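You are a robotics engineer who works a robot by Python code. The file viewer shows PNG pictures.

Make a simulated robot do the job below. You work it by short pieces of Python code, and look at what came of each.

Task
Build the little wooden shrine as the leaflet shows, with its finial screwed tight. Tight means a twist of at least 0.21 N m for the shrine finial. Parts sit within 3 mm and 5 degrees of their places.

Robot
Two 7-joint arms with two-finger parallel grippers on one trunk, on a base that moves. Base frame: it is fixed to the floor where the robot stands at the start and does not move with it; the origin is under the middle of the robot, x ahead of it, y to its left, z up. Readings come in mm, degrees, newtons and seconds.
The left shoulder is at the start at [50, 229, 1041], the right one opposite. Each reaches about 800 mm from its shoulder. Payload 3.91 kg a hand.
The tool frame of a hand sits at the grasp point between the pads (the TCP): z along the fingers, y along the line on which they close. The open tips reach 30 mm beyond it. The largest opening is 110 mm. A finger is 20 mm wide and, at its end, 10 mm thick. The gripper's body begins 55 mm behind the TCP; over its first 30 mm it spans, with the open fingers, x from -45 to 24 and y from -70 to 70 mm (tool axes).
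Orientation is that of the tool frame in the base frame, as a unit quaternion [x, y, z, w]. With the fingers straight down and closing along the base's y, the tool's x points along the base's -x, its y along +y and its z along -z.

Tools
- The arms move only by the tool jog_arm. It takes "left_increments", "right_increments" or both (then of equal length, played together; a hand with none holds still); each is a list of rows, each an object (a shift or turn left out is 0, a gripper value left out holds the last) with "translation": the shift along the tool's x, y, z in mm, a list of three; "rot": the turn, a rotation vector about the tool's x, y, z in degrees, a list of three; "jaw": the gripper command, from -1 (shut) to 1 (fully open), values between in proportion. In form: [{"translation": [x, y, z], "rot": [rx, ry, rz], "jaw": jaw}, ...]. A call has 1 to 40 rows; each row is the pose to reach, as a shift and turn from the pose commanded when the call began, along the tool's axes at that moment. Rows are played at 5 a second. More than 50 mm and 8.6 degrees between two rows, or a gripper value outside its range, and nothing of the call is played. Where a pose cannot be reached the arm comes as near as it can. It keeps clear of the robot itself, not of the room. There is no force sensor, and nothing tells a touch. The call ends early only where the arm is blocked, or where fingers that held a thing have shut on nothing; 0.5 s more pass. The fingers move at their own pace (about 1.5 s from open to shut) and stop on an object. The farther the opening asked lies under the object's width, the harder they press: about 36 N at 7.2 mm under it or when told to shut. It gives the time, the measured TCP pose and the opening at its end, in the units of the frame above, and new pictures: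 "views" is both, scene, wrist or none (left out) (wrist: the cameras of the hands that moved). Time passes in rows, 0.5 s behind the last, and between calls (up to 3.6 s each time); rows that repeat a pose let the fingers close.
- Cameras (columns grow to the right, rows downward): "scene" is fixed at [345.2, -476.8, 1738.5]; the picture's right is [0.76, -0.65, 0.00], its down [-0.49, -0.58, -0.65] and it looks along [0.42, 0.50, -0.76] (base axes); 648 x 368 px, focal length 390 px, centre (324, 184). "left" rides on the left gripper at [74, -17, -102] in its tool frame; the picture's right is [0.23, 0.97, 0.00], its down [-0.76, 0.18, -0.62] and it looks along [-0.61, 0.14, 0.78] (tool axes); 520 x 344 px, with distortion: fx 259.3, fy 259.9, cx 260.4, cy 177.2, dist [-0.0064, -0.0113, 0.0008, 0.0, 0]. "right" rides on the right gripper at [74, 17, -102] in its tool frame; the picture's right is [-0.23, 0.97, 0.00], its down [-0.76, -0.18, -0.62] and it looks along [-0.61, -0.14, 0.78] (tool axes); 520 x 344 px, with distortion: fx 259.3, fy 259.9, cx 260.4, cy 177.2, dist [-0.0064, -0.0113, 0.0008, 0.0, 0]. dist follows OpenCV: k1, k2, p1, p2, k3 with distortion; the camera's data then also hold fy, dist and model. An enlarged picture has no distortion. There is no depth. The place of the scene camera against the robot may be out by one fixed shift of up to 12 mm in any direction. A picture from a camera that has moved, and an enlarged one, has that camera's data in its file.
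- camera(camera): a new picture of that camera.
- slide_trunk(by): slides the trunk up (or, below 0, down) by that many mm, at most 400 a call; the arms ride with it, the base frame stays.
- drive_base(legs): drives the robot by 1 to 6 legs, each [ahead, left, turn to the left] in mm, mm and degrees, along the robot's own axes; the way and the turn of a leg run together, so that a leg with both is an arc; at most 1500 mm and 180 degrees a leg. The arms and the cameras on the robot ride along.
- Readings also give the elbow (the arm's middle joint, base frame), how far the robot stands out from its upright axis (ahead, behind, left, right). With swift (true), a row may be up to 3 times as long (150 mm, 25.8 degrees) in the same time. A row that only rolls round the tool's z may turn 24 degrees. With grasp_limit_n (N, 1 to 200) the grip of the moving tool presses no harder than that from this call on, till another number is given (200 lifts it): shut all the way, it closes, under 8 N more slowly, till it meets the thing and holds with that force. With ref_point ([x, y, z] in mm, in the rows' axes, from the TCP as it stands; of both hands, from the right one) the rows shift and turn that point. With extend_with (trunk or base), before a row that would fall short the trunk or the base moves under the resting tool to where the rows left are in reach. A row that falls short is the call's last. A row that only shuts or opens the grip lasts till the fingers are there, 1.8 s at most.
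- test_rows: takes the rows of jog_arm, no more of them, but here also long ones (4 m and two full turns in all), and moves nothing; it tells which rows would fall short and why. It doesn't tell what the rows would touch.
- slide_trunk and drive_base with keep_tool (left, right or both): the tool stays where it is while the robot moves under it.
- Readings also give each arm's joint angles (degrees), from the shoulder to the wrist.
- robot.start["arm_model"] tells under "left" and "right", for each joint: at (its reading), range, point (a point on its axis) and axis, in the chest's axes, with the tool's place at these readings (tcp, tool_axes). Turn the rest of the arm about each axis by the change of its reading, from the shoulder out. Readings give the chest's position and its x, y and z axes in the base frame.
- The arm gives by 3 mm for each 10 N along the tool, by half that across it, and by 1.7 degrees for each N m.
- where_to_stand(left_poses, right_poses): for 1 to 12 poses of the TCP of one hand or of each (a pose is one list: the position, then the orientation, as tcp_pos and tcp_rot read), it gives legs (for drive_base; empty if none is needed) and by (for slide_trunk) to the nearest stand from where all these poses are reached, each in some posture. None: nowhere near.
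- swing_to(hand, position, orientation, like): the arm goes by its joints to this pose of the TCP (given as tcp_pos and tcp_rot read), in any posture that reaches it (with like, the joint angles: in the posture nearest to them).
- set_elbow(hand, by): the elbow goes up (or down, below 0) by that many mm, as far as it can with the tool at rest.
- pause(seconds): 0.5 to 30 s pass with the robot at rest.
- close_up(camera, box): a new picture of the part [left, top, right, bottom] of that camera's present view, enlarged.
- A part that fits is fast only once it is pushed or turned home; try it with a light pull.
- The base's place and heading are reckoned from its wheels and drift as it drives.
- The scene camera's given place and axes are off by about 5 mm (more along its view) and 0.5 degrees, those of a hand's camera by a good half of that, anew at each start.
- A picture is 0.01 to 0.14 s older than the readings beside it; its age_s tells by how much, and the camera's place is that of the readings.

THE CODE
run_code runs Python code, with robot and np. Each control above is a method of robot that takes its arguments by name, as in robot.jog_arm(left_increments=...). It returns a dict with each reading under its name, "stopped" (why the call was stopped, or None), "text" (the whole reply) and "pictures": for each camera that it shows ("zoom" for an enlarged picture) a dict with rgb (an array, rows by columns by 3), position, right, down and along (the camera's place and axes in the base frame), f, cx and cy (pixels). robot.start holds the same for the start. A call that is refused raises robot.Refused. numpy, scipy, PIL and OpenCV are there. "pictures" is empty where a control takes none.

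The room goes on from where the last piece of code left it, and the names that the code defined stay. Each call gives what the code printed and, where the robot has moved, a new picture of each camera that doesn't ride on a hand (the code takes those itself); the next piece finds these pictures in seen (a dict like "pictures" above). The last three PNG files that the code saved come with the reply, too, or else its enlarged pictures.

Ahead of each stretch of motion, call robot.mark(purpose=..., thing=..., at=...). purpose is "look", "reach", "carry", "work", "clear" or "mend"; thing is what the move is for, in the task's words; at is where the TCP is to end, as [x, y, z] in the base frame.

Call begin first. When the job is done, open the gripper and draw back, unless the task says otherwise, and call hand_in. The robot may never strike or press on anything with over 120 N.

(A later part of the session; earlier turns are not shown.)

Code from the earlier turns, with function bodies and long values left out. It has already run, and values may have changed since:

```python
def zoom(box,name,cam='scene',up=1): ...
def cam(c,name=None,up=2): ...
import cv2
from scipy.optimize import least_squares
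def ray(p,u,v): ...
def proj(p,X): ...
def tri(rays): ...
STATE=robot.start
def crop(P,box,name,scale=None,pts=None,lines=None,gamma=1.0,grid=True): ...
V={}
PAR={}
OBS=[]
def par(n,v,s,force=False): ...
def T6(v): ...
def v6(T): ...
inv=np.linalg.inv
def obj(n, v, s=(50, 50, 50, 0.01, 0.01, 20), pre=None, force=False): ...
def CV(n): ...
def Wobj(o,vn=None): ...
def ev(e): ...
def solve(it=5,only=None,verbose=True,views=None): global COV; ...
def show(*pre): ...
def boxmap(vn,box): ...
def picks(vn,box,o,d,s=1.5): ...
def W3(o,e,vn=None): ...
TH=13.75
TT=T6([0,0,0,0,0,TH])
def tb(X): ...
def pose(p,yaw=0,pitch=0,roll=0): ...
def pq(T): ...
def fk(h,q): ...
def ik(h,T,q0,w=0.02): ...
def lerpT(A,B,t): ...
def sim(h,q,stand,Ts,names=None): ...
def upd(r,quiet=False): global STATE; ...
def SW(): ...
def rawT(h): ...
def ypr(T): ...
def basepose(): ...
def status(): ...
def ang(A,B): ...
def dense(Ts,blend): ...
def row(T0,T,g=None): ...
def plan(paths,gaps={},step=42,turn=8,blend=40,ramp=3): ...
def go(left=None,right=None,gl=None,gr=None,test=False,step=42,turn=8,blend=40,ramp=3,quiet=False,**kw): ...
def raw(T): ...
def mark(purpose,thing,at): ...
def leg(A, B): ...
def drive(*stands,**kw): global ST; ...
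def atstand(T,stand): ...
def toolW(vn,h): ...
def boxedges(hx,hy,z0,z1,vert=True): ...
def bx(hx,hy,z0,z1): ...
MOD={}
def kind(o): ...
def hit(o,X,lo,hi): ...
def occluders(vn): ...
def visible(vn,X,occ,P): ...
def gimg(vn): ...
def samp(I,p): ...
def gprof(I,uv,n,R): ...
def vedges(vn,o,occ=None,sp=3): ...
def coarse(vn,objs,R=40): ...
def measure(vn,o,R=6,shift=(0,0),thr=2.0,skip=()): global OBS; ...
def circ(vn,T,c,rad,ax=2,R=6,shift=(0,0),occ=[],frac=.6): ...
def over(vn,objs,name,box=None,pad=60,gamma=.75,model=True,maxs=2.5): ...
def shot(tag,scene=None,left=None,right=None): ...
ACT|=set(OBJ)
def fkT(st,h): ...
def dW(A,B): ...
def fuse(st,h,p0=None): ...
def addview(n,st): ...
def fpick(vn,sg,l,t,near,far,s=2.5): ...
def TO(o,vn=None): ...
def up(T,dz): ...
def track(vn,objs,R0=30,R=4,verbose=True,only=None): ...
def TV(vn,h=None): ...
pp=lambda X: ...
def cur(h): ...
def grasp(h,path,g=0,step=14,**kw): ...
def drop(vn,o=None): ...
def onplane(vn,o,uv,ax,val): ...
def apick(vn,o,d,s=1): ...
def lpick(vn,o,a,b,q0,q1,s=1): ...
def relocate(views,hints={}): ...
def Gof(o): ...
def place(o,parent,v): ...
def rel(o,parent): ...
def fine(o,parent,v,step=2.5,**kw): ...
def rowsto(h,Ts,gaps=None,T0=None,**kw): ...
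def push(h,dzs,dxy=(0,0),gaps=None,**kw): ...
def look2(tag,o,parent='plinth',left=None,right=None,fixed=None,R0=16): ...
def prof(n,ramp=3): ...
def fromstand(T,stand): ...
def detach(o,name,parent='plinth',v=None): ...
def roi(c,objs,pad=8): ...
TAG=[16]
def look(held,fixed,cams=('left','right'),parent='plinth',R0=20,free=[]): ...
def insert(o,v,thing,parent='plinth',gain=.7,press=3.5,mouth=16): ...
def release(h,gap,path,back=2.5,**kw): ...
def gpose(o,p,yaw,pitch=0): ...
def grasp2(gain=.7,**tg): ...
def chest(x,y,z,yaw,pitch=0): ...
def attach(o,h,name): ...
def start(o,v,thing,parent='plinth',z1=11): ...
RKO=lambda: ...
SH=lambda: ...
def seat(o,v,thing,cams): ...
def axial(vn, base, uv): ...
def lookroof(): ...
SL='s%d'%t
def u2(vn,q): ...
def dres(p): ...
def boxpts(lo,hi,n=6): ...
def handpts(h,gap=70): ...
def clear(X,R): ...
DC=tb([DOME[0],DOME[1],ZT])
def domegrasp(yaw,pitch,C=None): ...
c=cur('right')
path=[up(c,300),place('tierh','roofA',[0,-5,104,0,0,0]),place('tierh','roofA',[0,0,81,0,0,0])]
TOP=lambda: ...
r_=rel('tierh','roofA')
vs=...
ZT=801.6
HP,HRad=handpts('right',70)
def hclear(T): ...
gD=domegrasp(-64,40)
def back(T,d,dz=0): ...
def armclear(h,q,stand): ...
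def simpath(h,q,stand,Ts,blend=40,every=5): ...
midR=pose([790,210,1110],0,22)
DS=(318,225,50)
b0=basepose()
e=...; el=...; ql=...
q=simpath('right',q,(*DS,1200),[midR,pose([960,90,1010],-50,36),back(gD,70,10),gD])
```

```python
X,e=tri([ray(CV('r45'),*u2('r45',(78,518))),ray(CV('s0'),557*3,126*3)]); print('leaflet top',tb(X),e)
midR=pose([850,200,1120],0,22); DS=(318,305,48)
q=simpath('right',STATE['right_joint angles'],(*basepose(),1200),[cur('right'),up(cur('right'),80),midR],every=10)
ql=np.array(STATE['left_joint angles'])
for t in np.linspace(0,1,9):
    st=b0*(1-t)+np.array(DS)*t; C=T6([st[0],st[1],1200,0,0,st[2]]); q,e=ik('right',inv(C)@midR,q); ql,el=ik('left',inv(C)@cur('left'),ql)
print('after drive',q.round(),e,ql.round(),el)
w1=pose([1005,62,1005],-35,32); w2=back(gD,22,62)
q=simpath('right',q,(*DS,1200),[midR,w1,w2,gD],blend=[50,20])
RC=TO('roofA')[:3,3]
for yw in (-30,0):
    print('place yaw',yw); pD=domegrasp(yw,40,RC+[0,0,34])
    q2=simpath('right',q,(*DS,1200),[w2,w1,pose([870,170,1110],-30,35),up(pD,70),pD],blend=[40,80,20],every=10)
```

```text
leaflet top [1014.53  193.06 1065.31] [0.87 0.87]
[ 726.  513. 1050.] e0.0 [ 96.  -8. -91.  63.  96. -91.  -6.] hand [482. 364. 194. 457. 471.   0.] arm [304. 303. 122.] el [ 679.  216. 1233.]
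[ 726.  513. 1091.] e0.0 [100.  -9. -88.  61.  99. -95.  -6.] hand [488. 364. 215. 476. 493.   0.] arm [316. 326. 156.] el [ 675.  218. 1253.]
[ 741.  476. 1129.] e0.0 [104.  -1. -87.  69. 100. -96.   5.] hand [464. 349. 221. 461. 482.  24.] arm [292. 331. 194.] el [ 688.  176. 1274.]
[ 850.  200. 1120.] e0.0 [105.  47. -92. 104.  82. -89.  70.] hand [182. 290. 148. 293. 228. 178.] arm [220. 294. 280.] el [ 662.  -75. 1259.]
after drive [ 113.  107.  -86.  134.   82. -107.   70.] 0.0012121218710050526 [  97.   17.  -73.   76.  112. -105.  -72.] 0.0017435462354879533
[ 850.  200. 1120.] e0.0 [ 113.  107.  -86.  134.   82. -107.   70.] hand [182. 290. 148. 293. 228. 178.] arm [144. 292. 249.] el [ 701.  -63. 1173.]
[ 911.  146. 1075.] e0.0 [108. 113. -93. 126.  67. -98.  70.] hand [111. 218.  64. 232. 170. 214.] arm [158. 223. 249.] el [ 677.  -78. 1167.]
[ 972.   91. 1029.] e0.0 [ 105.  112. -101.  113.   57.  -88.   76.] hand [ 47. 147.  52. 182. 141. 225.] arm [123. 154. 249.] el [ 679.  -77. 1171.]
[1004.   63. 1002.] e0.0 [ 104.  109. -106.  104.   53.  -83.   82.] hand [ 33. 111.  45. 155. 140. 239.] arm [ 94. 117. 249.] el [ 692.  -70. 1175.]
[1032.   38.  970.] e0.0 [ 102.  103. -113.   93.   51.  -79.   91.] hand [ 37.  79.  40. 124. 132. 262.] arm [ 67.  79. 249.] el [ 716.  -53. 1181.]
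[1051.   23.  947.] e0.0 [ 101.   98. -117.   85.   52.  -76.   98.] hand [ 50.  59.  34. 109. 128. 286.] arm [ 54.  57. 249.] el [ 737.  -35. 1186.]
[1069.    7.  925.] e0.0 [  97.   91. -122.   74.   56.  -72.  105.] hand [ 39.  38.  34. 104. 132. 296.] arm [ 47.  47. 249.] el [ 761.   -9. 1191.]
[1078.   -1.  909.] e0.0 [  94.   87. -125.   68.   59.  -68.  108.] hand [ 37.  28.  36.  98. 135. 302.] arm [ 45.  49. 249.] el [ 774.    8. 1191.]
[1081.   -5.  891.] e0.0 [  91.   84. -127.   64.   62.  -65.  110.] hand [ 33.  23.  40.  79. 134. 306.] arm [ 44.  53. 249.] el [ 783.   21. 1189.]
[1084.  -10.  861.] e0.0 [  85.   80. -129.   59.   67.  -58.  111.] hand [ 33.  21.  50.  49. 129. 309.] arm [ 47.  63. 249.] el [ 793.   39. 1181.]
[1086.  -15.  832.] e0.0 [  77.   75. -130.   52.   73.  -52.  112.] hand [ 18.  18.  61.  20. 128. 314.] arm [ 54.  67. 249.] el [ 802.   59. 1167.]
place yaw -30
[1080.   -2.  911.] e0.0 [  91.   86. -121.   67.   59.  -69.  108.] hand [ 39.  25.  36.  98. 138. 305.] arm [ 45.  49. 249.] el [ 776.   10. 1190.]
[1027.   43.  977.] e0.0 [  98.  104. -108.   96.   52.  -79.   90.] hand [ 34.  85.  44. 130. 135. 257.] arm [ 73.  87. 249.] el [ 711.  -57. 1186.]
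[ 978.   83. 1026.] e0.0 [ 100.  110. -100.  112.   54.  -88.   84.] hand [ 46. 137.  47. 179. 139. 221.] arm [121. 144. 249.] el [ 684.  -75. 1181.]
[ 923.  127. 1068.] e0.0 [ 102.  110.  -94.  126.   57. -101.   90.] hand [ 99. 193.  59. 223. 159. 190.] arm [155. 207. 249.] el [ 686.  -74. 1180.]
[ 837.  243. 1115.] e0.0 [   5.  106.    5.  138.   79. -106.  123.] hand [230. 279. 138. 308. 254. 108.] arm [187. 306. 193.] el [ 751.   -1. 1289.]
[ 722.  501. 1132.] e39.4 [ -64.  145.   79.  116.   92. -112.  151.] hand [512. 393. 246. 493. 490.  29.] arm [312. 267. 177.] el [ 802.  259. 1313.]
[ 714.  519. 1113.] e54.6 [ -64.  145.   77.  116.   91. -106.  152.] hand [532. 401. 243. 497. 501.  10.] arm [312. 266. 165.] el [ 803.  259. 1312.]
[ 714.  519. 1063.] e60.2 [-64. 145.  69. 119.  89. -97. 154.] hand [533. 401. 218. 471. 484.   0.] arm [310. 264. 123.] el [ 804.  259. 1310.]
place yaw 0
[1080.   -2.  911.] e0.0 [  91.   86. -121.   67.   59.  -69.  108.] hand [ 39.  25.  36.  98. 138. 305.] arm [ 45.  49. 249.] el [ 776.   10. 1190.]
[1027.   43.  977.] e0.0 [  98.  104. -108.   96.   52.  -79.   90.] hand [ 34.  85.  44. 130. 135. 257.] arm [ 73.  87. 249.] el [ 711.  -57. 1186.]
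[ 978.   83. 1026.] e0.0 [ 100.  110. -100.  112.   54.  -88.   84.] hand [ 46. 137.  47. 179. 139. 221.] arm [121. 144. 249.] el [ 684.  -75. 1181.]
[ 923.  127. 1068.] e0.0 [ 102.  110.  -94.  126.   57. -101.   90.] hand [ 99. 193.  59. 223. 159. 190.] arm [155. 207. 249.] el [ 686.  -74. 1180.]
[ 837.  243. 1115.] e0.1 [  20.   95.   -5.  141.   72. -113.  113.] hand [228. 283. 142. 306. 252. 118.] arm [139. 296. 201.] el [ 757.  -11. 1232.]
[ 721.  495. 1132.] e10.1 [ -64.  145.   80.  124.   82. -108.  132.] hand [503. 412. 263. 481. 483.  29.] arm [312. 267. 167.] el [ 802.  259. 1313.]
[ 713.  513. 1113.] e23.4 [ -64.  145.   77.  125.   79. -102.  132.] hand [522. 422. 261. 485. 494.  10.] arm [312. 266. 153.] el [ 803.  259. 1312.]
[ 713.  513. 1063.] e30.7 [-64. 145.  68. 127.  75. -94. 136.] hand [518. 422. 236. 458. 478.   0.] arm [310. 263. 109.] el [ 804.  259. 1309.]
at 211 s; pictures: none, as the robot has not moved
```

```python
midR=pose([870,225,1135],0,22); DS=(322,280,34)
q=simpath('right',STATE['right_joint angles'],(*basepose(),1200),[cur('right'),up(cur('right'),80),midR],every=30)
ql=np.array(STATE['left_joint angles'])
for t in np.linspace(0,1,9):
    st=b0*(1-t)+np.array(DS)*t; C=T6([st[0],st[1],1200,0,0,st[2]]); q,e=ik('right',inv(C)@midR,q); ql,el=ik('left',inv(C)@cur('left'),ql)
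print('after drive',q.round(),e,ql.round(),el)
w1=pose([1005,66,1015],-38,32); w2=back(gD,22,62)
q=simpath('right',q,(*DS,1200),[midR,w1,w2,gD],blend=[50,20])
for yw in (0,30):
    print('place yaw',yw); pD=domegrasp(yw,40,RC+[0,0,34])
    q2=simpath('right',q,(*DS,1200),[w2,w1,pose([900,220,1140],-10,30),up(pD,75),pD],blend=[40,80,20],every=10)
```

```text
[ 726.  513. 1050.] e0.0 [ 96.  -8. -91.  63.  96. -91.  -6.] hand [482. 364. 194. 457. 471.   0.] arm [304. 303. 122.] el [ 679.  216. 1233.]
[ 870.  225. 1135.] e0.0 [106.  41. -92.  96.  83. -89.  68.] hand [201. 270. 139. 304. 256. 173.] arm [218. 291. 275.] el [ 675.  -46. 1269.]
after drive [111.  72. -92. 119.  83. -99.  78.] 0.0006377120873739306 [  95.   41.  -71.   90.  114. -106.  -67.] 0.0007857276840453568
[ 870.  225. 1135.] e0.0 [111.  72. -92. 119.  83. -99.  78.] hand [201. 270. 139. 304. 256. 173.] arm [149. 290. 275.] el [ 742.  -62. 1241.]
[ 923.  162. 1087.] e0.0 [106.  79. -97. 115.  71. -95.  82.] hand [124. 204.  58. 243. 192. 206.] arm [147. 222. 277.] el [ 724.  -87. 1220.]
[ 977.   99. 1040.] e0.0 [ 101.   81. -102.  104.   62.  -88.   88.] hand [ 57. 141.  47. 192. 153. 221.] arm [125. 153. 288.] el [ 718.  -94. 1209.]
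[1004.   68. 1012.] e0.0 [  98.   79. -104.   97.   58.  -85.   93.] hand [ 36. 109.  41. 165. 147. 236.] arm [ 98. 118. 291.] el [ 724.  -88. 1206.]
[1031.   43.  979.] e0.0 [  94.   75. -106.   87.   56.  -81.   99.] hand [ 37.  80.  36. 133. 139. 259.] arm [ 69.  80. 293.] el [ 738.  -72. 1201.]
[1050.   25.  952.] e0.0 [  90.   71. -108.   77.   56.  -79.  103.] hand [ 49.  59.  31. 113. 131. 285.] arm [ 52.  56. 298.] el [ 752.  -52. 1193.]
[1070.    7.  925.] e0.0 [  85.   65. -109.   65.   58.  -76.  107.] hand [ 39.  37.  33. 104. 133. 296.] arm [ 39.  46. 309.] el [ 766.  -26. 1181.]
[1078.   -1.  909.] e0.0 [  82.   62. -109.   59.   59.  -74.  107.] hand [ 37.  27.  35.  98. 136. 303.] arm [ 35.  48. 314.] el [ 773.  -11. 1172.]
[1081.   -5.  891.] e0.0 [  80.   60. -109.   54.   60.  -71.  108.] hand [ 33.  23.  40.  79. 134. 306.] arm [ 34.  53. 313.] el [ 776.   -1. 1162.]
[1084.  -10.  861.] e0.0 [  75.   57. -109.   49.   61.  -67.  108.] hand [ 33.  21.  50.  49. 129. 309.] arm [ 38.  63. 311.] el [ 779.   12. 1146.]
[1086.  -15.  832.] e0.0 [  70.   53. -109.   41.   63.  -62.  106.] hand [ 18.  18.  61.  20. 128. 314.] arm [ 49.  70. 305.] el [ 780.   29. 1126.]
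place yaw 0
[1080.   -2.  911.] e0.0 [  82.   61. -108.   58.   59.  -74.  107.] hand [ 39.  25.  36.  98. 138. 305.] arm [ 35.  49. 315.] el [ 774.   -8. 1171.]
[1026.   47.  986.] e0.0 [  94.   76. -105.   89.   57.  -82.   97.] hand [ 36.  86.  40. 139. 142. 254.] arm [ 74.  88. 293.] el [ 734.  -76. 1201.]
[ 986.   93. 1037.] e0.0 [  99.   80. -101.  103.   60.  -88.   91.] hand [ 53. 130.  41. 190. 155. 222.] arm [120. 145. 287.] el [ 721.  -91. 1208.]
[ 937.  165. 1095.] e0.0 [105.  76. -96. 113.  66. -96.  88.] hand [126. 186.  47. 249. 205. 195.] arm [143. 220. 268.] el [ 732.  -77. 1223.]
[ 857.  287. 1140.] e0.0 [ 109.   58.  -92.  121.   74. -104.   99.] hand [265. 274. 146. 328. 301. 127.] arm [151. 297. 219.] el [ 774.    3. 1258.]
[ 723.  496. 1138.] e0.0 [ 108.   13.  -92.  105.   74. -110.  121.] hand [504. 411. 264. 484. 487.  35.] arm [305. 282. 170.] el [ 761.  242. 1293.]
[ 713.  513. 1118.] e0.0 [ 106.    9.  -94.  103.   72. -109.  123.] hand [522. 422. 264. 488. 496.  15.] arm [316. 281. 151.] el [ 754.  261. 1284.]
[ 713.  513. 1063.] e0.0 [ 101.    8.  -99.  104.   67. -105.  127.] hand [518. 422. 236. 458. 478.   0.] arm [307. 261. 100.] el [ 758.  268. 1256.]
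place yaw 30
[1080.   -2.  911.] e0.0 [  82.   61. -108.   58.   59.  -74.  107.] hand [ 39.  25.  36.  98. 138. 305.] arm [ 35.  49. 315.] el [ 774.   -8. 1171.]
[1026.   47.  986.] e0.0 [  94.   76. -105.   89.   57.  -82.   97.] hand [ 36.  86.  40. 139. 142. 254.] arm [ 74.  88. 293.] el [ 734.  -76. 1201.]
[ 986.   93. 1037.] e0.0 [  99.   80. -101.  103.   60.  -88.   91.] hand [ 53. 130.  41. 190. 155. 222.] arm [120. 145. 287.] el [ 721.  -91. 1208.]
[ 937.  165. 1095.] e0.0 [105.  76. -96. 113.  66. -96.  88.] hand [126. 186.  47. 249. 205. 195.] arm [143. 220. 268.] el [ 732.  -77. 1223.]
[ 856.  287. 1140.] e0.0 [ 109.   61.  -92.  123.   73. -100.   92.] hand [265. 280. 151. 326. 301. 133.] arm [148. 299. 227.] el [ 769.  -10. 1255.]
[ 725.  490. 1138.] e0.0 [107.  25. -91. 118.  68. -94.  98.] hand [481. 391. 248. 476. 478.  35.] arm [251. 262. 169.] el [ 783.  182. 1287.]
[ 714.  506. 1118.] e0.0 [106.  21. -93. 117.  65. -93.  99.] hand [496. 401. 246. 481. 483.  15.] arm [259. 258. 149.] el [ 781.  200. 1278.]
[ 714.  506. 1063.] e0.0 [100.  21. -98. 118.  57. -90. 103.] hand [493. 401. 218. 452. 458.   0.] arm [246. 236.  95.] el [ 785.  206. 1250.]
at 211 s; pictures: none, as the robot has not moved
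```

```python
r_=rel('tierh','roofA'); detach('tierh','tierA',parent='roofA',v=[r_[0],r_[1],r_[2],0,0,r_[5]])
c=cur('right')
mark('clear','stepped tier',midR)
release('right',70,[up(c,82),midR],blend=25)
mark('reach','dome',gD)
r=drive(DS,keep_tool='both')
cam('left','a.png');cam('right','b.png');
```

```text
left [ 604.33  666.32 1164.6 ] ypr [-90.05  20.12  -0.19] gap 24.1 q [93.4, 68.0, -67.3, 106.4, 117.7, -104.4, -56.9]
right [ 870.31  224.49 1133.15] ypr [-0.08 21.74 -0.33] gap 70.3 q [106.5, 41.8, -92.6, 96.2, 82.8, -89.2, 67.5]
t 214.9 base [297.83 292.93  13.76] chest z 1200.3 out [569.0, 295.0, 577.0, 484.0]
 miss [ 0.31 -0.51 -1.85 -0.33  0.26 -0.09]
legs [[ 16.96 -21.72  20.24]]
left [ 601.05  666.21 1163.5 ] ypr [-89.62  20.31  -0.23] gap 24.1 q [94.4, 40.4, -70.1, 90.5, 114.0, -105.5, -65.7]
right [ 867.56  227.84 1133.53] ypr [ 0.34 21.98 -0.17] gap 70.3 q [111.5, 72.9, -92.4, 119.4, 82.6, -98.8, 77.6]
t 218.5 base [318.79 281.85  34.26] chest z 1198.9 out [538.0, 295.0, 487.0, 582.0]
at 219 s; pictures: scene, a.png, b.png
```

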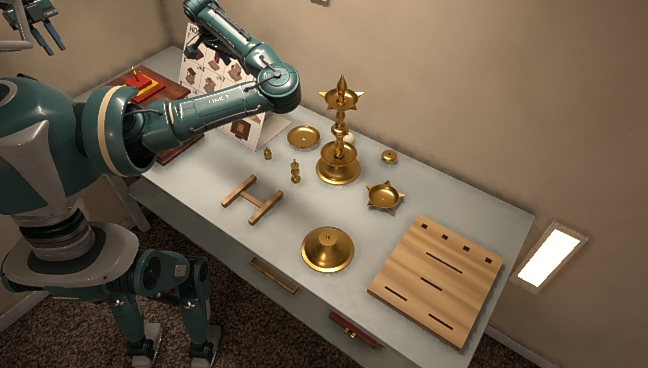

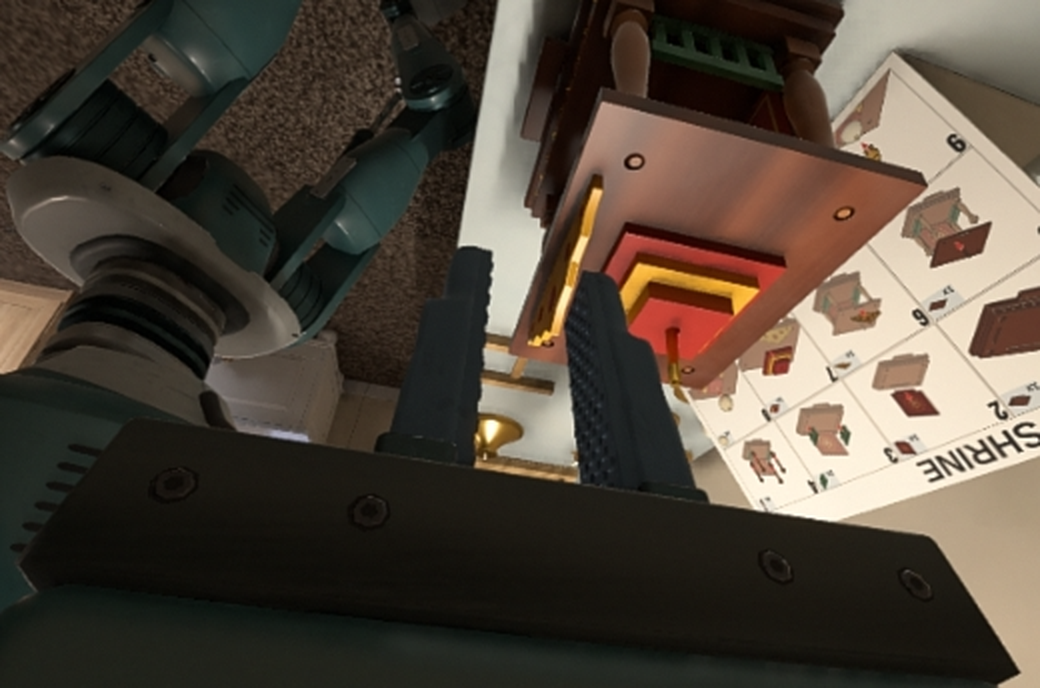

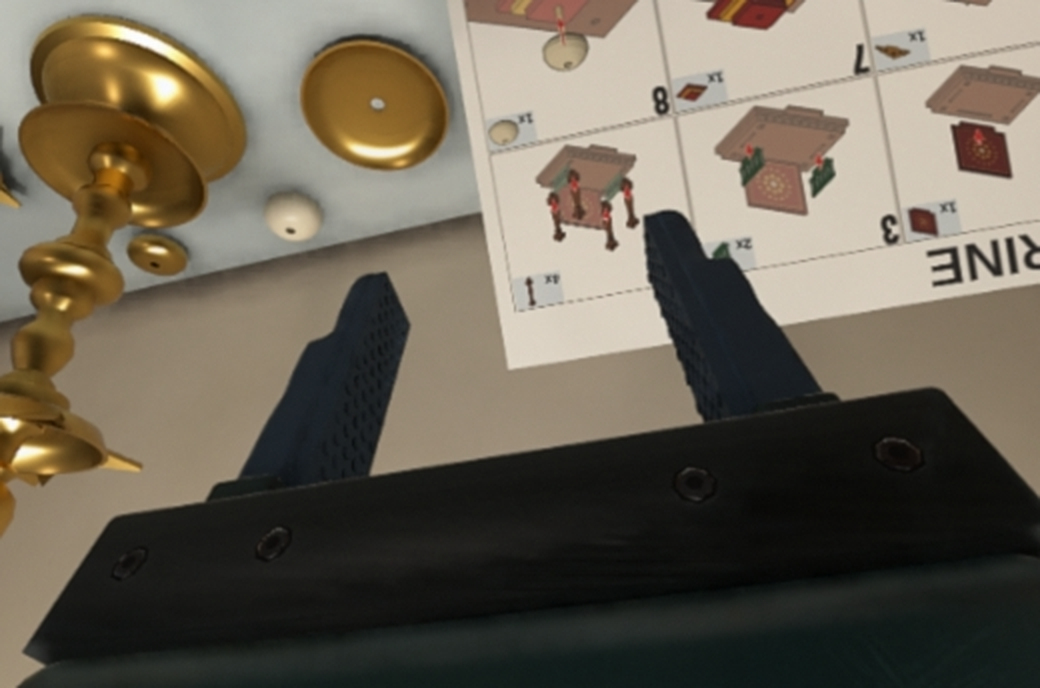

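```python
TAG[0]+=1; t=TAG[0]; print(t)
shot(t,left=[250,0,470,200],right=[[110,35,196,125],[230,160,280,200]])
relocate({'l%d'%t:TOP()},{'l%d'%t:('roofA',{'-hx,hy,0':(634,161),'hx,hy,0':(845,212)})})
vn='r%d'%t
for nm,q,qs in (('dome',(290,230),(2088,807.8)),('dish',(377,103),tuple(boxmap('s0',[1650,400,2450,1150])((230,578)))),('leaf',(508,370),(557*3,126*3)),('spike',(142,466),tuple(boxmap(SL,[1850,420,2250,1130])((88,192))))):
    X,e=tri([ray(CV(vn),*u2(vn,q)),ray(CV('s0'),*qs)]); print(nm,tb(X),e)
crop(V[vn],[760,540,1010,760],'a.png'); show('o_roofA','o_tierA','o_plinth','o_tier','t1h t2h t3h rh')
```

```text
64
l64 mount diff [ 0.29  0.27 -0.25 -0.07 -0.02  0.02]
r64 mount diff [-0.32  0.01  0.23 -0.04  0.05 -0.09]
l64 [0. 2.] [10, 24, 8, 6, 5]
l64 [10, 24, 8, 6, 5]
l64/roofA 1.7(10); l64/crestA 0.4(24); l64/tierA 0.4(8); l64/plinth 1.9(6); l64/railA 0.6(5)
st10 [-13.12  -0.69  -0.05  -0.01   0.01   1.41] +- [1.42 0.99 0.28 0.02 0.03 0.08]
v_l64 [ 0.01 -0.12  0.07  0.01 -0.03 -0.05] +- [0.5  0.42 0.47 0.04 0.06 0.05]
left [ 604.41  664.6  1163.47] ypr [-90.01  20.32  -0.22] gap 24.1 q [94.4, 40.4, -70.1, 90.5, 114.0, -105.5, -65.7]
right [ 867.99  224.16 1133.69] ypr [ 0.   21.95 -0.16] gap 70.3 q [111.5, 72.9, -92.4, 119.4, 82.6, -98.8, 77.6]
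t 218.5 base [319.53 281.95  33.86] chest z 1198.9 out [538.0, 295.0, 487.0, 582.0]
dome [1089.84  -25.9   830.04] [1.12 1.12]
dish [1006.17  102.76  802.9 ] [1.3 1.3]
leaf [1011.91  192.76 1066.  ] [1.1 1.1]
spike [ 965.37    1.22 1088.3 ] [17.39 17.39]
o_roofA [ -0.1    0.04 161.92  -0.09   0.02   0.08] +- [0.11 0.11 0.15 0.03 0.04 0.03]
o_tierA [ 0.96  0.15  1.21 -0.06 -0.03  0.18] +- [0.34 0.52 0.51 0.25 0.18 0.19]
o_plinth [581.15 670.35 836.43   0.01   0.    13.96] +- [0.18 0.27 0.23 0.01 0.01 0.02]
o_tier [638.67 470.53 802.33  -0.     0.    11.5 ] +- [0.17 0.23 0.3  0.01 0.01 0.04]
t1h=8.23(0.27) t2h=18.14(0.27) t3h=32.35(0.27) rh=74.00(0.15)
at 219 s; pictures: a.png
```

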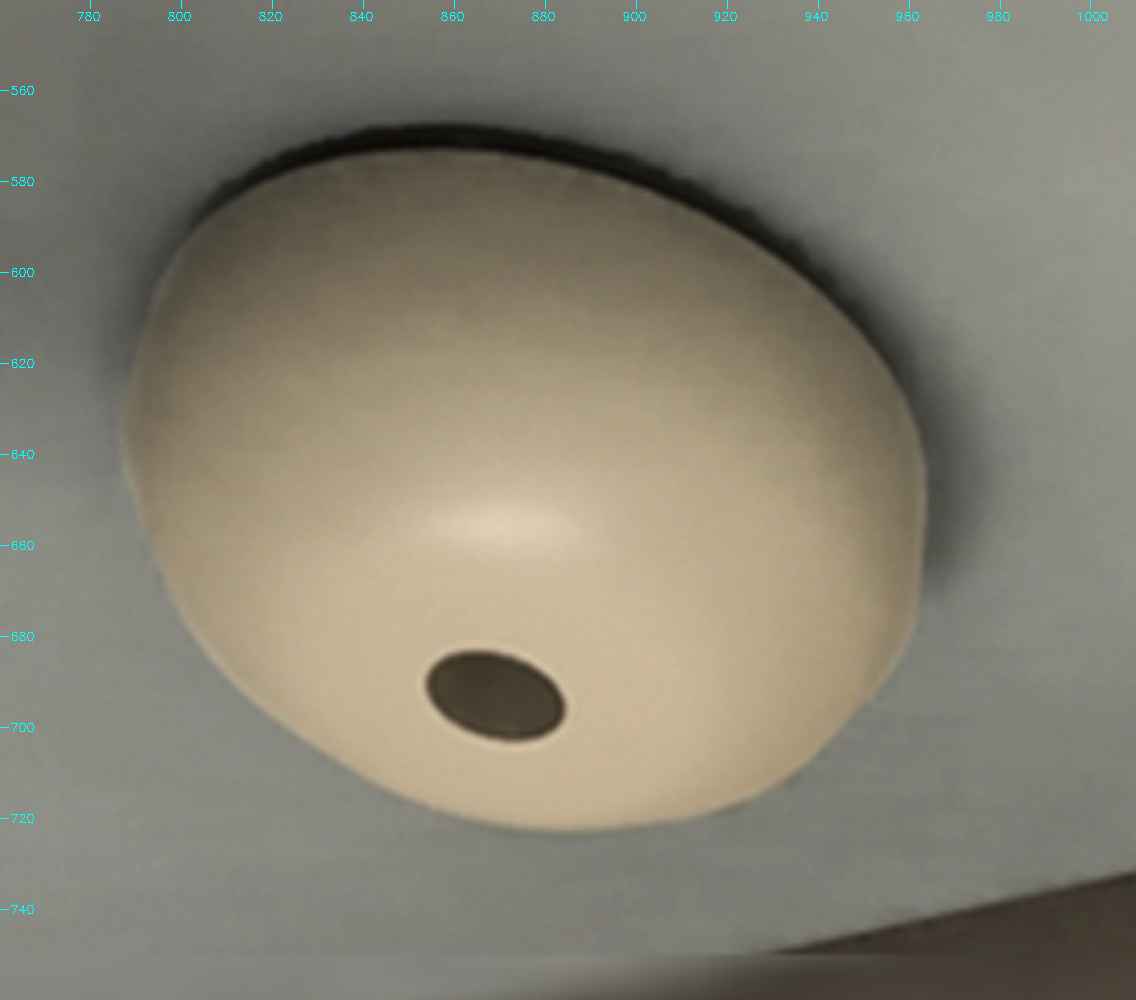

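```python
ZT=801.1; par('dh',29.5,1)
obj('dome',[*(TT@[1089.8,-25.9,0,1])[:2],ZT,0,0,TH],(5,5,.4,.01,.01,1e-3)); ACT.add('dome')
MOD['dome']=dict(e=[],b=[bx(19,19,0,15),bx(27,27,2,2.1)],s=.1,c=[('0,0,dh',4.7,2)])
picks('r64',[760,540,1010,760],'dome',{'0,0,dh':(496,696)},.6); apick(SL,'dome',{'0,0,dh':(2088,807.8)},.5)
solve(5,only=['o_dome','dh','st10','v_l64','v_r64']); show('dh','v_r64'); DC=TO('dome')[:3,3]; print(DC)
gD=domegrasp(-65,40); w1=pose([1003,62,1015],-38,32); w2=back(gD,20,62); print(hclear(gD),hclear(w2),hclear(w1))
go(right=[w1,w2],gr=70,step=30,turn=7,blend=50,test=True)
go(right=[w1,w2],gr=70,step=30,turn=7,blend=50)
print(armclear('right',STATE['right_joint angles'],(*basepose(),STATE['chest position'][2])))
cam('right','a.png'); zoom([270,40,420,190],'b.png',up=2);
```

```text
l64/roofA 1.7(10); l64/crestA 0.4(24); l64/tierA 0.4(8); l64/plinth 1.9(6); l64/railA 0.6(5); r64/dome 0.1(1); s58/dome 0.1(1)
dh=29.53(0.76)
v_r64 [ 0.02  0.15  0.05 -0.03  0.01 -0.01] +- [0.48 0.46 0.5  0.06 0.07 0.07]
[1090.8   -25.67  801.11]
[ 18.47  18.26  60.36  19.07 128.8  313.56] [ 38.15  23.7   35.51  96.39 138.3  305.39] [ 29.08 110.92  48.66 167.96 146.39 242.3 ]
17 rows: every row is in reach
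left [ 604.27  664.25 1164.02] ypr [-89.98  20.3   -0.2 ] gap 24.1 q [94.8, 40.4, -70.3, 90.4, 114.2, -105.5, -65.7]
right [1080.13   -1.75  908.83] ypr [-64.81  39.65  -0.02] gap 70.3 q [82.0, 61.0, -108.1, 56.3, 59.6, -74.0, 106.8]
t 222.3 base [320.06 281.72  33.89] chest z 1198.6 out [538.0, 295.0, 487.0, 694.0]
 miss right [0.09 0.84 0.14] [0.3  0.17 0.19]
(array([ 34.59,  90.84,  51.6 , 195.9 , 171.01, 316.93]), array([ 771.81,   -6.26, 1169.28]))
at 222 s; pictures: scene, a.png, b.png
```

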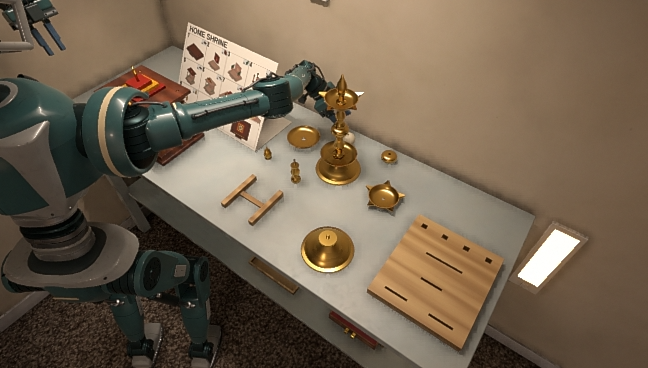

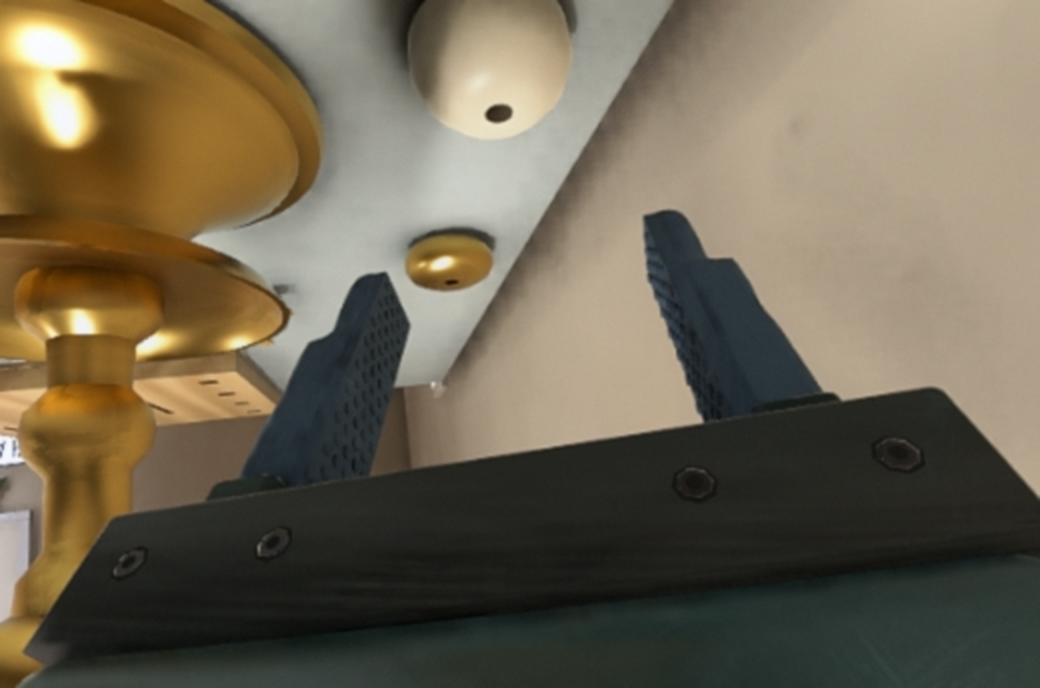

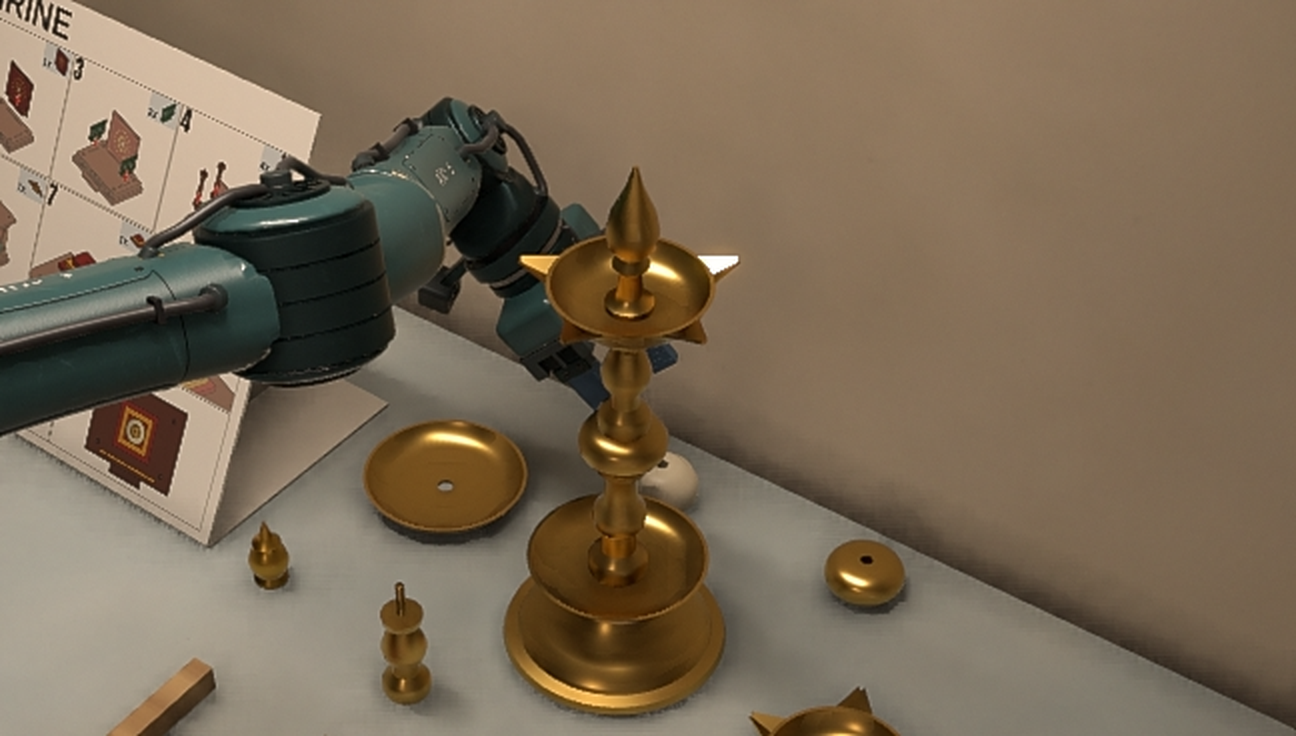

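```python
TAG[0]+=1; t=TAG[0]; shot(t,right=[195,0,295,80]); vn='r%d'%t
print(vn,circ(vn,Wobj('dome'),ev('0,0,dh'),4.7,2,25))
picks(vn,[0,0,3120,2064],'dome',{}); apick(vn,'dome',{'0,0,dh':u2(vn,(499,113))},4); OBS[-1]['man']=False
solve(5,only=['o_dome','dh','st10','v_l64','v_r64','v_'+vn],verbose=False); print(measure(vn,'dome',8),OBS[-1].get('rad'))
solve(5,only=['o_dome','dh','st10','v_l64','v_r64','v_'+vn],verbose=[vn,'r64',SL]); show('dh','v_'+vn); DC=TO('dome')[:3,3]; print(DC)
def sdf2(P,poly):
    A=poly[:-1];B=poly[1:]; d=B-A; q=P[:,None,:]-A[None]; tt=np.clip((q*d).sum(-1)/(d*d).sum(-1),0,1); e=q-tt[...,None]*d; dist=np.linalg.norm(e,axis=-1).min(1)
    ins=(P[:,1]>poly[0,1])&(P[:,1]<poly[-1,1])&(P[:,0]<np.interp(P[:,1],poly[1:-1,1],poly[1:-1,0])); return np.where(ins,-dist,dist)
def silres(rays,T,poly):
    Ti=inv(T); out=[]; c=np.array([0,0,poly[:,1].mean()])
    for o,d in rays:
        o=Ti[:3,:3]@o+Ti[:3,3]; d=Ti[:3,:3]@d; X=o+((c-o)@d+np.linspace(-35,35,281))[:,None]*d; out.append(sdf2(np.c_[np.hypot(X[:,0],X[:,1]),X[:,2]],poly).min())
    return np.array(out)
def outline(vn,T,poly,R=15,n=90,thr=3,occ=None):
    P=CV(vn); a=np.linspace(0,2*np.pi,90); pr=np.vstack([np.linspace(p,q,12) for p,q in zip(poly[1:-1],poly[2:-1])])
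    rings=[proj(P,np.c_[r*np.cos(a),r*np.sin(a),np.full(90,z)]@T[:3,:3].T+T[:3,3]) for r,z in pr]; allp=np.vstack(rings); o=allp.min(0).astype(int)-5; M=np.zeros((allp.max(0)-o+10).astype(int)[::-1],np.uint8)
    for r0,r1 in zip(rings,rings[1:]): cv2.fillConvexPoly(M,cv2.convexHull(np.round(np.vstack([r0,r1])-o-.5).astype(np.int32)),1)
    c=max(cv2.findContours(M,cv2.RETR_EXTERNAL,cv2.CHAIN_APPROX_NONE)[0],key=len)[:,0].astype(float)+o+.5
    d=np.roll(c,-6,0)-np.roll(c,6,0); nn=np.c_[-d[:,1],d[:,0]]; nn/=np.linalg.norm(nn,axis=1)[:,None]; k=np.linspace(0,len(c)-1,n).astype(int); c=c[k]; nn=nn[k]
    C=T[:3,:3]@[0,0,poly[:,1].mean()]+T[:3,3]; X=np.array([oo+dd*((C-oo)@dd) for oo,dd in (ray(P,*u) for u in c)])
    ok,_=visible(vn,X,occ or [],P); c=c[ok]; nn=nn[ok]
    if not len(c): return np.zeros((0,2))
    ds,G=gprof(gimg(vn),c,nn,R); g=np.linalg.norm(G,axis=-1); j=g.argmax(1); ok=(g.max(1)>thr)&(j>0)&(j<len(ds)-1)
    return (c+ds[j][:,None]*nn)[ok]
ZS=np.array([0,4,8,12,16,20,24,27.]); RS_=np.array([25,26.5,27,26.5,25,22,17.5,12.])
dpoly=lambda r:np.vstack([[0,0],np.c_[r,ZS],[4.9,PAR['dh']],[0,PAR['dh']]])
pts={v:outline(v,Wobj('dome'),dpoly(RS_),R) for v,R in((vn,22),('r64',6))}
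crop(V[vn],[1170,0,1780,480],'a.png',pts=pts[vn])
rays=[ray(CV(v),*u) for v in pts for u in pts[v]]
r=least_squares(lambda p:np.r_[silres(rays,Wobj('dome'),dpoly(p)),.1*(p-RS_)],RS_,loss='cauchy',f_scale=.2); print(r.x,np.abs(r.fun).mean()); RS_=r.x
```

```text
r65 mount diff [-0.38 -0.01  0.05  0.03 -0.05  0.01]
r65 (array([1496.83,  340.97]), np.float64(4.5695013586373605), np.float64(9.318550935823348), array([0.53, 2.63]))
1 4.6265715922218416
r64/dome 0.2(1); s58/dome 0.1(1); r65/dome 0.1(1)
dh=28.79(0.65)
v_r65 [-0.18  0.38  0.16 -0.03 -0.01 -0.01] +- [0.42 0.43 0.49 0.07 0.07 0.07]
[1091.63  -25.2   800.99]
[  23.77   26.65   26.61   26.66   24.82 -138.35   21.86  -80.94] 0.3876044195429361
at 222 s; pictures: a.png
```

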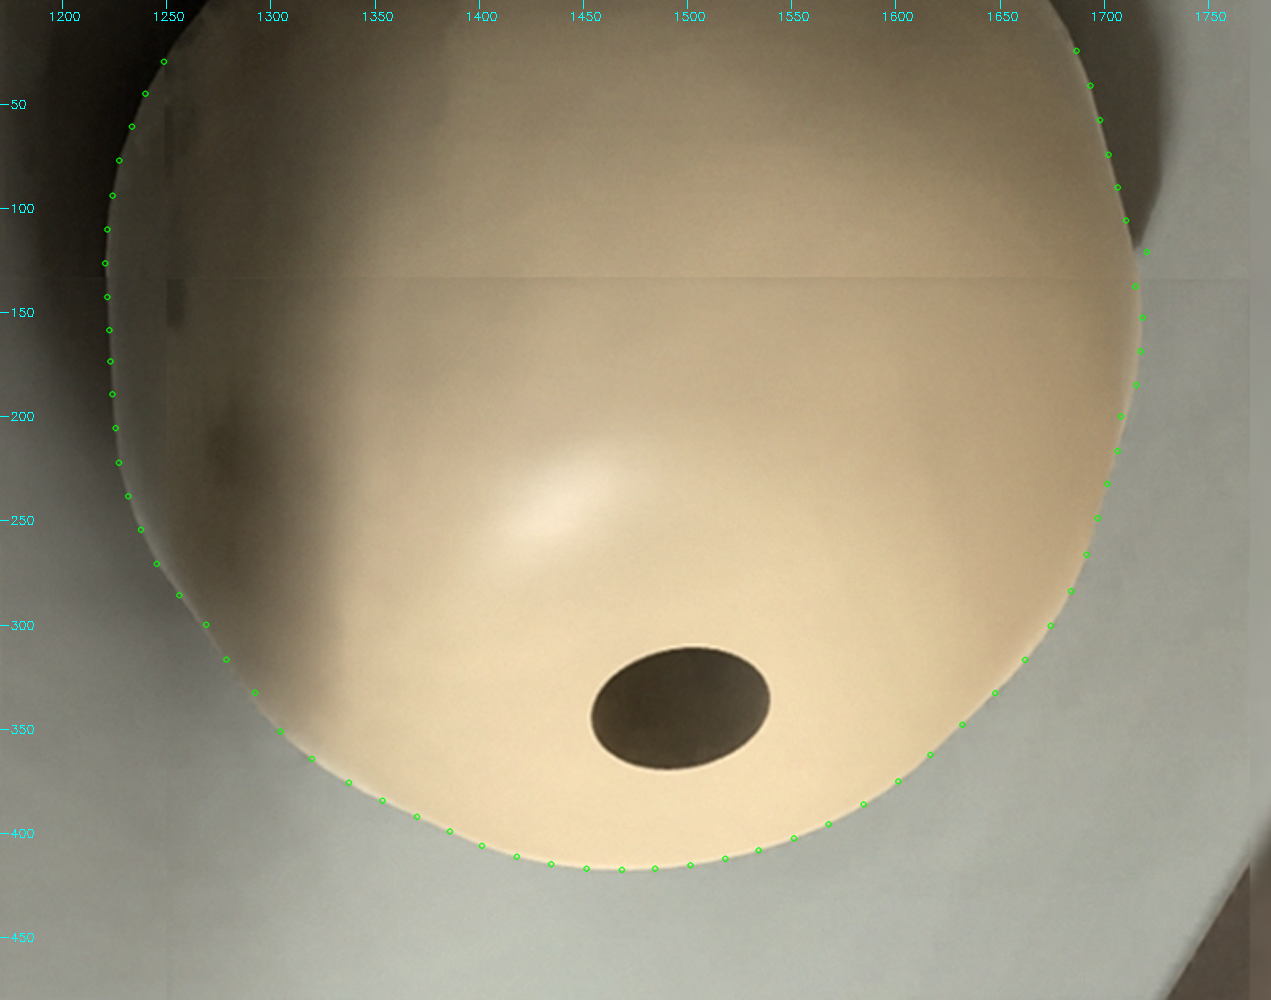

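```python
R0_=np.array([24,26.3,27,26.5,24.8,22,17.5,11.])
r=least_squares(lambda p:np.r_[silres(rays,Wobj('dome'),dpoly(p)),.3*(p-R0_)],R0_,bounds=(R0_-4,R0_+4),loss='soft_l1',f_scale=.2); print(r.x,np.abs(r.fun).mean()); RS_=r.x
print(PAR['fz'])
def domegrasp(yaw,pitch,C=None):
    T=pose([0,0,0],yaw,pitch); R=T[:3,:3]; C=DC if C is None else C; xo=5.
    T[2,3]=C[2]+1.4-(R@[10,0,29])[2]; zt=((C[2]+8-T[2,3])-R[2,0]*xo)/R[2,2]; T[:2,3]=C[:2]-(R@[xo,0,zt])[:2]; print('zt',zt); return T
gD=domegrasp(-64.5,39); print(hclear(gD))
go(right=[gD],step=16,ramp=2)
TAG[0]+=1; t=TAG[0]; shot(t,right=[195,85,330,215]); vn='r%d'%t
c_=circ(vn,Wobj('dome'),ev('0,0,dh'),4.7,2,20); print(c_)
pts[vn]=outline(vn,Wobj('dome'),dpoly(RS_),22,occ=[o for o in occluders(vn)[-14:]])
crop(V[vn],[1100,480,2050,1320],'a.png',pts=np.vstack([pts[vn],proj(CV(vn),W3('dome','0,0,dh'))]))
```

```text
[23.87 26.71 26.66 26.6  24.77 23.   19.22 10.99] 0.26086933719185545
28.383246240902558
zt 24.55630703108013
[ 18.56  17.04  63.32  21.19 129.57 316.99]
left [ 604.09  664.05 1163.98] ypr [-89.97  20.31  -0.21] gap 24.1 q [94.7, 40.5, -70.4, 90.5, 114.2, -105.4, -65.7]
right [1086.24  -16.59  830.22] ypr [-64.91  39.08   0.15] gap 70.3 q [70.0, 52.1, -108.0, 38.3, 65.1, -61.7, 104.5]
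t 224.1 base [320.1  281.73  33.88] chest z 1199.0 out [537.0, 295.0, 487.0, 709.0]
 miss right [-0.41 -1.83 -1.  ] [-0.01 -0.17 -0.41]
r66 mount diff [-0.35  0.17  0.08 -0.05 -0.08  0.02]
(array([1569.62, 1027.54]), np.float64(4.630957595239772), np.float64(11.530977881200064), array([-1.03, -2.19]))
at 224 s; pictures: scene, a.png
```

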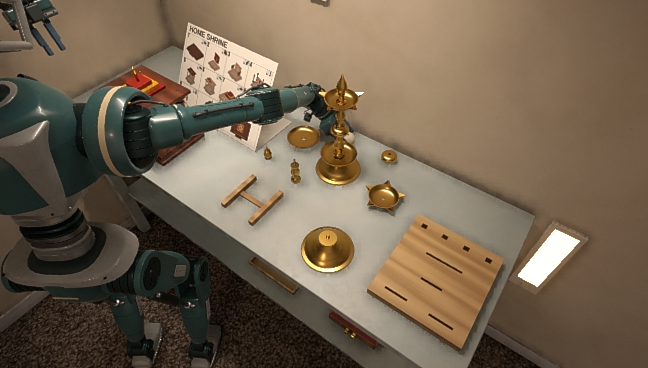

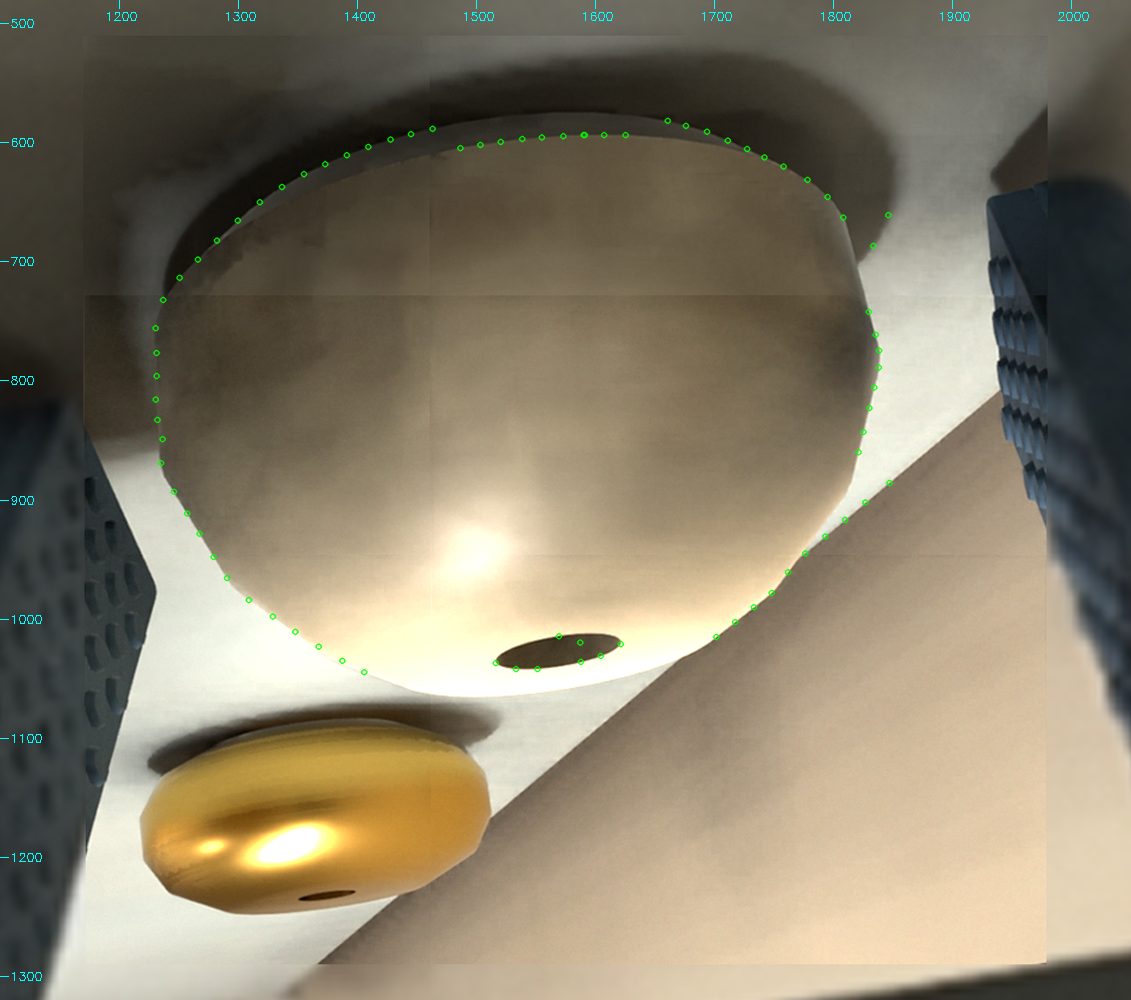

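```python
status()
import inspect
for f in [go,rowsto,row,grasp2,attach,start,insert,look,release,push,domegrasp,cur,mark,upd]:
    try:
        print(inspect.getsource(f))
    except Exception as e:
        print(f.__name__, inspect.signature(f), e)
```

```text
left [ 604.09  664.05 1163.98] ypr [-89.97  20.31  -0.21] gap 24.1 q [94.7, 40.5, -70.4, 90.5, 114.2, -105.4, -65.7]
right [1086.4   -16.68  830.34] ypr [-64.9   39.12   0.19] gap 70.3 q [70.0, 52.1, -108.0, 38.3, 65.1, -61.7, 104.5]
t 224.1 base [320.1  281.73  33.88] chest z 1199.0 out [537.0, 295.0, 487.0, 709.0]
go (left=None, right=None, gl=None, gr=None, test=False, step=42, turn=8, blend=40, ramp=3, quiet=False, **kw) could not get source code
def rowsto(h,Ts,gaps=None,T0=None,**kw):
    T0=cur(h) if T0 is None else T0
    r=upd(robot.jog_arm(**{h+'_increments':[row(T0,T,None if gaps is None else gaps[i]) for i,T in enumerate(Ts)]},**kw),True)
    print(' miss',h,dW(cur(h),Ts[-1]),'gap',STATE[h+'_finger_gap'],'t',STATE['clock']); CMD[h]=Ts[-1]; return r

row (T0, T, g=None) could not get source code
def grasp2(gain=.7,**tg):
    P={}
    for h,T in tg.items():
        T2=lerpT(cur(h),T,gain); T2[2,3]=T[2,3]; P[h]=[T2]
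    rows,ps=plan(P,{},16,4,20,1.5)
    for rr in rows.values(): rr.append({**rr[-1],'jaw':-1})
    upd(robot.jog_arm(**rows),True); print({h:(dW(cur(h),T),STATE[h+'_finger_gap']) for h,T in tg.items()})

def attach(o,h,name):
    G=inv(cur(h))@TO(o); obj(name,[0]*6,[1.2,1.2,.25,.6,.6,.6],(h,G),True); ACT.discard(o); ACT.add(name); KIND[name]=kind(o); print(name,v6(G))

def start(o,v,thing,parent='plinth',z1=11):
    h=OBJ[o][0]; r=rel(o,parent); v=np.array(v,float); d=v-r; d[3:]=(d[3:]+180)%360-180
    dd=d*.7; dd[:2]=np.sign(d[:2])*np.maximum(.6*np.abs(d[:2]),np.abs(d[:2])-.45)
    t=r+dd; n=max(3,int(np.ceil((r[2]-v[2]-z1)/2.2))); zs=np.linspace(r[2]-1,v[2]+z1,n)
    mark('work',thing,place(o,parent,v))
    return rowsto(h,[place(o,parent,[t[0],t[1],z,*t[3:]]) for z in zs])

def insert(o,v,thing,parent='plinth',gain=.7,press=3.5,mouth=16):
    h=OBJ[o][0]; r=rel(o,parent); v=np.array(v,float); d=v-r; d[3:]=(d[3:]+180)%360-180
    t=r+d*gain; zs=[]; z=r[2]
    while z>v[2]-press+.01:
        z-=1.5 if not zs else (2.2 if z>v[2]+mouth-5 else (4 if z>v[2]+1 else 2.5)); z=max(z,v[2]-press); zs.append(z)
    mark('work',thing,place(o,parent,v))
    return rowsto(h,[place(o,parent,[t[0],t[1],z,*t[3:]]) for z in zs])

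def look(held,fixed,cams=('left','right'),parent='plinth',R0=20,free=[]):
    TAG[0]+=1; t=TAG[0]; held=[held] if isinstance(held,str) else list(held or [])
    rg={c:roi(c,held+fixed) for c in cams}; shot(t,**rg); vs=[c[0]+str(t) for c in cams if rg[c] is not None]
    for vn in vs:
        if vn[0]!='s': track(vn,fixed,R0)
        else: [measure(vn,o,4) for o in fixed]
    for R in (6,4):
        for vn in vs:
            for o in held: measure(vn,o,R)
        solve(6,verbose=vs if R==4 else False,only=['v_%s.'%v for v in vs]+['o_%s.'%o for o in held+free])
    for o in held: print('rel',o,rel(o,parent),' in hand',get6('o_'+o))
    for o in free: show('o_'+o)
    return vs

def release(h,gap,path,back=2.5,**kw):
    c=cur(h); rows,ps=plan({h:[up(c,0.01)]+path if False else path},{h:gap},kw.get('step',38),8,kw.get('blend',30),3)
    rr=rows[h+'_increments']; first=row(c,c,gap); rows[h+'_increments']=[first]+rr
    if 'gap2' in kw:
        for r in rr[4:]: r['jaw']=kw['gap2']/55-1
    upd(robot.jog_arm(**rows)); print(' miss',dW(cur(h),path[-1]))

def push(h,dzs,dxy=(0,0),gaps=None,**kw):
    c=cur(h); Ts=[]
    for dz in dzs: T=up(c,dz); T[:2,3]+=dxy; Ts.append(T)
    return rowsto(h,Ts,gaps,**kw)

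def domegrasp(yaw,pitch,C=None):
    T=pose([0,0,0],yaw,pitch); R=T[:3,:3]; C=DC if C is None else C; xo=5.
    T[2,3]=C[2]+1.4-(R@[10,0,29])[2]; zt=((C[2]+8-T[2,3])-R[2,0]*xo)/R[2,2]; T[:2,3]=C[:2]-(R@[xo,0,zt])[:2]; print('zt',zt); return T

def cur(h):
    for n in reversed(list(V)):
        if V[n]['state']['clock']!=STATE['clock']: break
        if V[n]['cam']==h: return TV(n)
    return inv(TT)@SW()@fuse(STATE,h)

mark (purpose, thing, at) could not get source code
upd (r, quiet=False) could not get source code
at 224 s; pictures: none, as the robot has not moved
```

```python
mark('reach','dome',cur('right'))
c=cur('right')
r=upd(robot.jog_arm(right_increments=[{'jaw':-1}]),True)
status()
cam('right','a.png')
print(v6(inv(cur('right'))@TO('dome')), RS_ if 'RS_' in globals() else None)
```

```text
left [ 604.09  664.05 1163.99] ypr [-89.97  20.31  -0.21] gap 24.1 q [94.7, 40.5, -70.4, 90.5, 114.2, -105.4, -65.7]
right [1086.12  -16.74  830.15] ypr [-64.91  39.08   0.15] gap 51.1 q [70.0, 52.1, -108.0, 38.3, 65.1, -61.7, 104.5]
t 225.2 base [320.1  281.73  33.88] chest z 1199.1 out [537.0, 295.0, 487.0, 708.0]
[  10.63    1.33   28.94 -143.7   -15.62  109.9 ] [23.87 26.71 26.66 26.6  24.77 23.   19.22 10.99]
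at 225 s; pictures: scene, a.png
```

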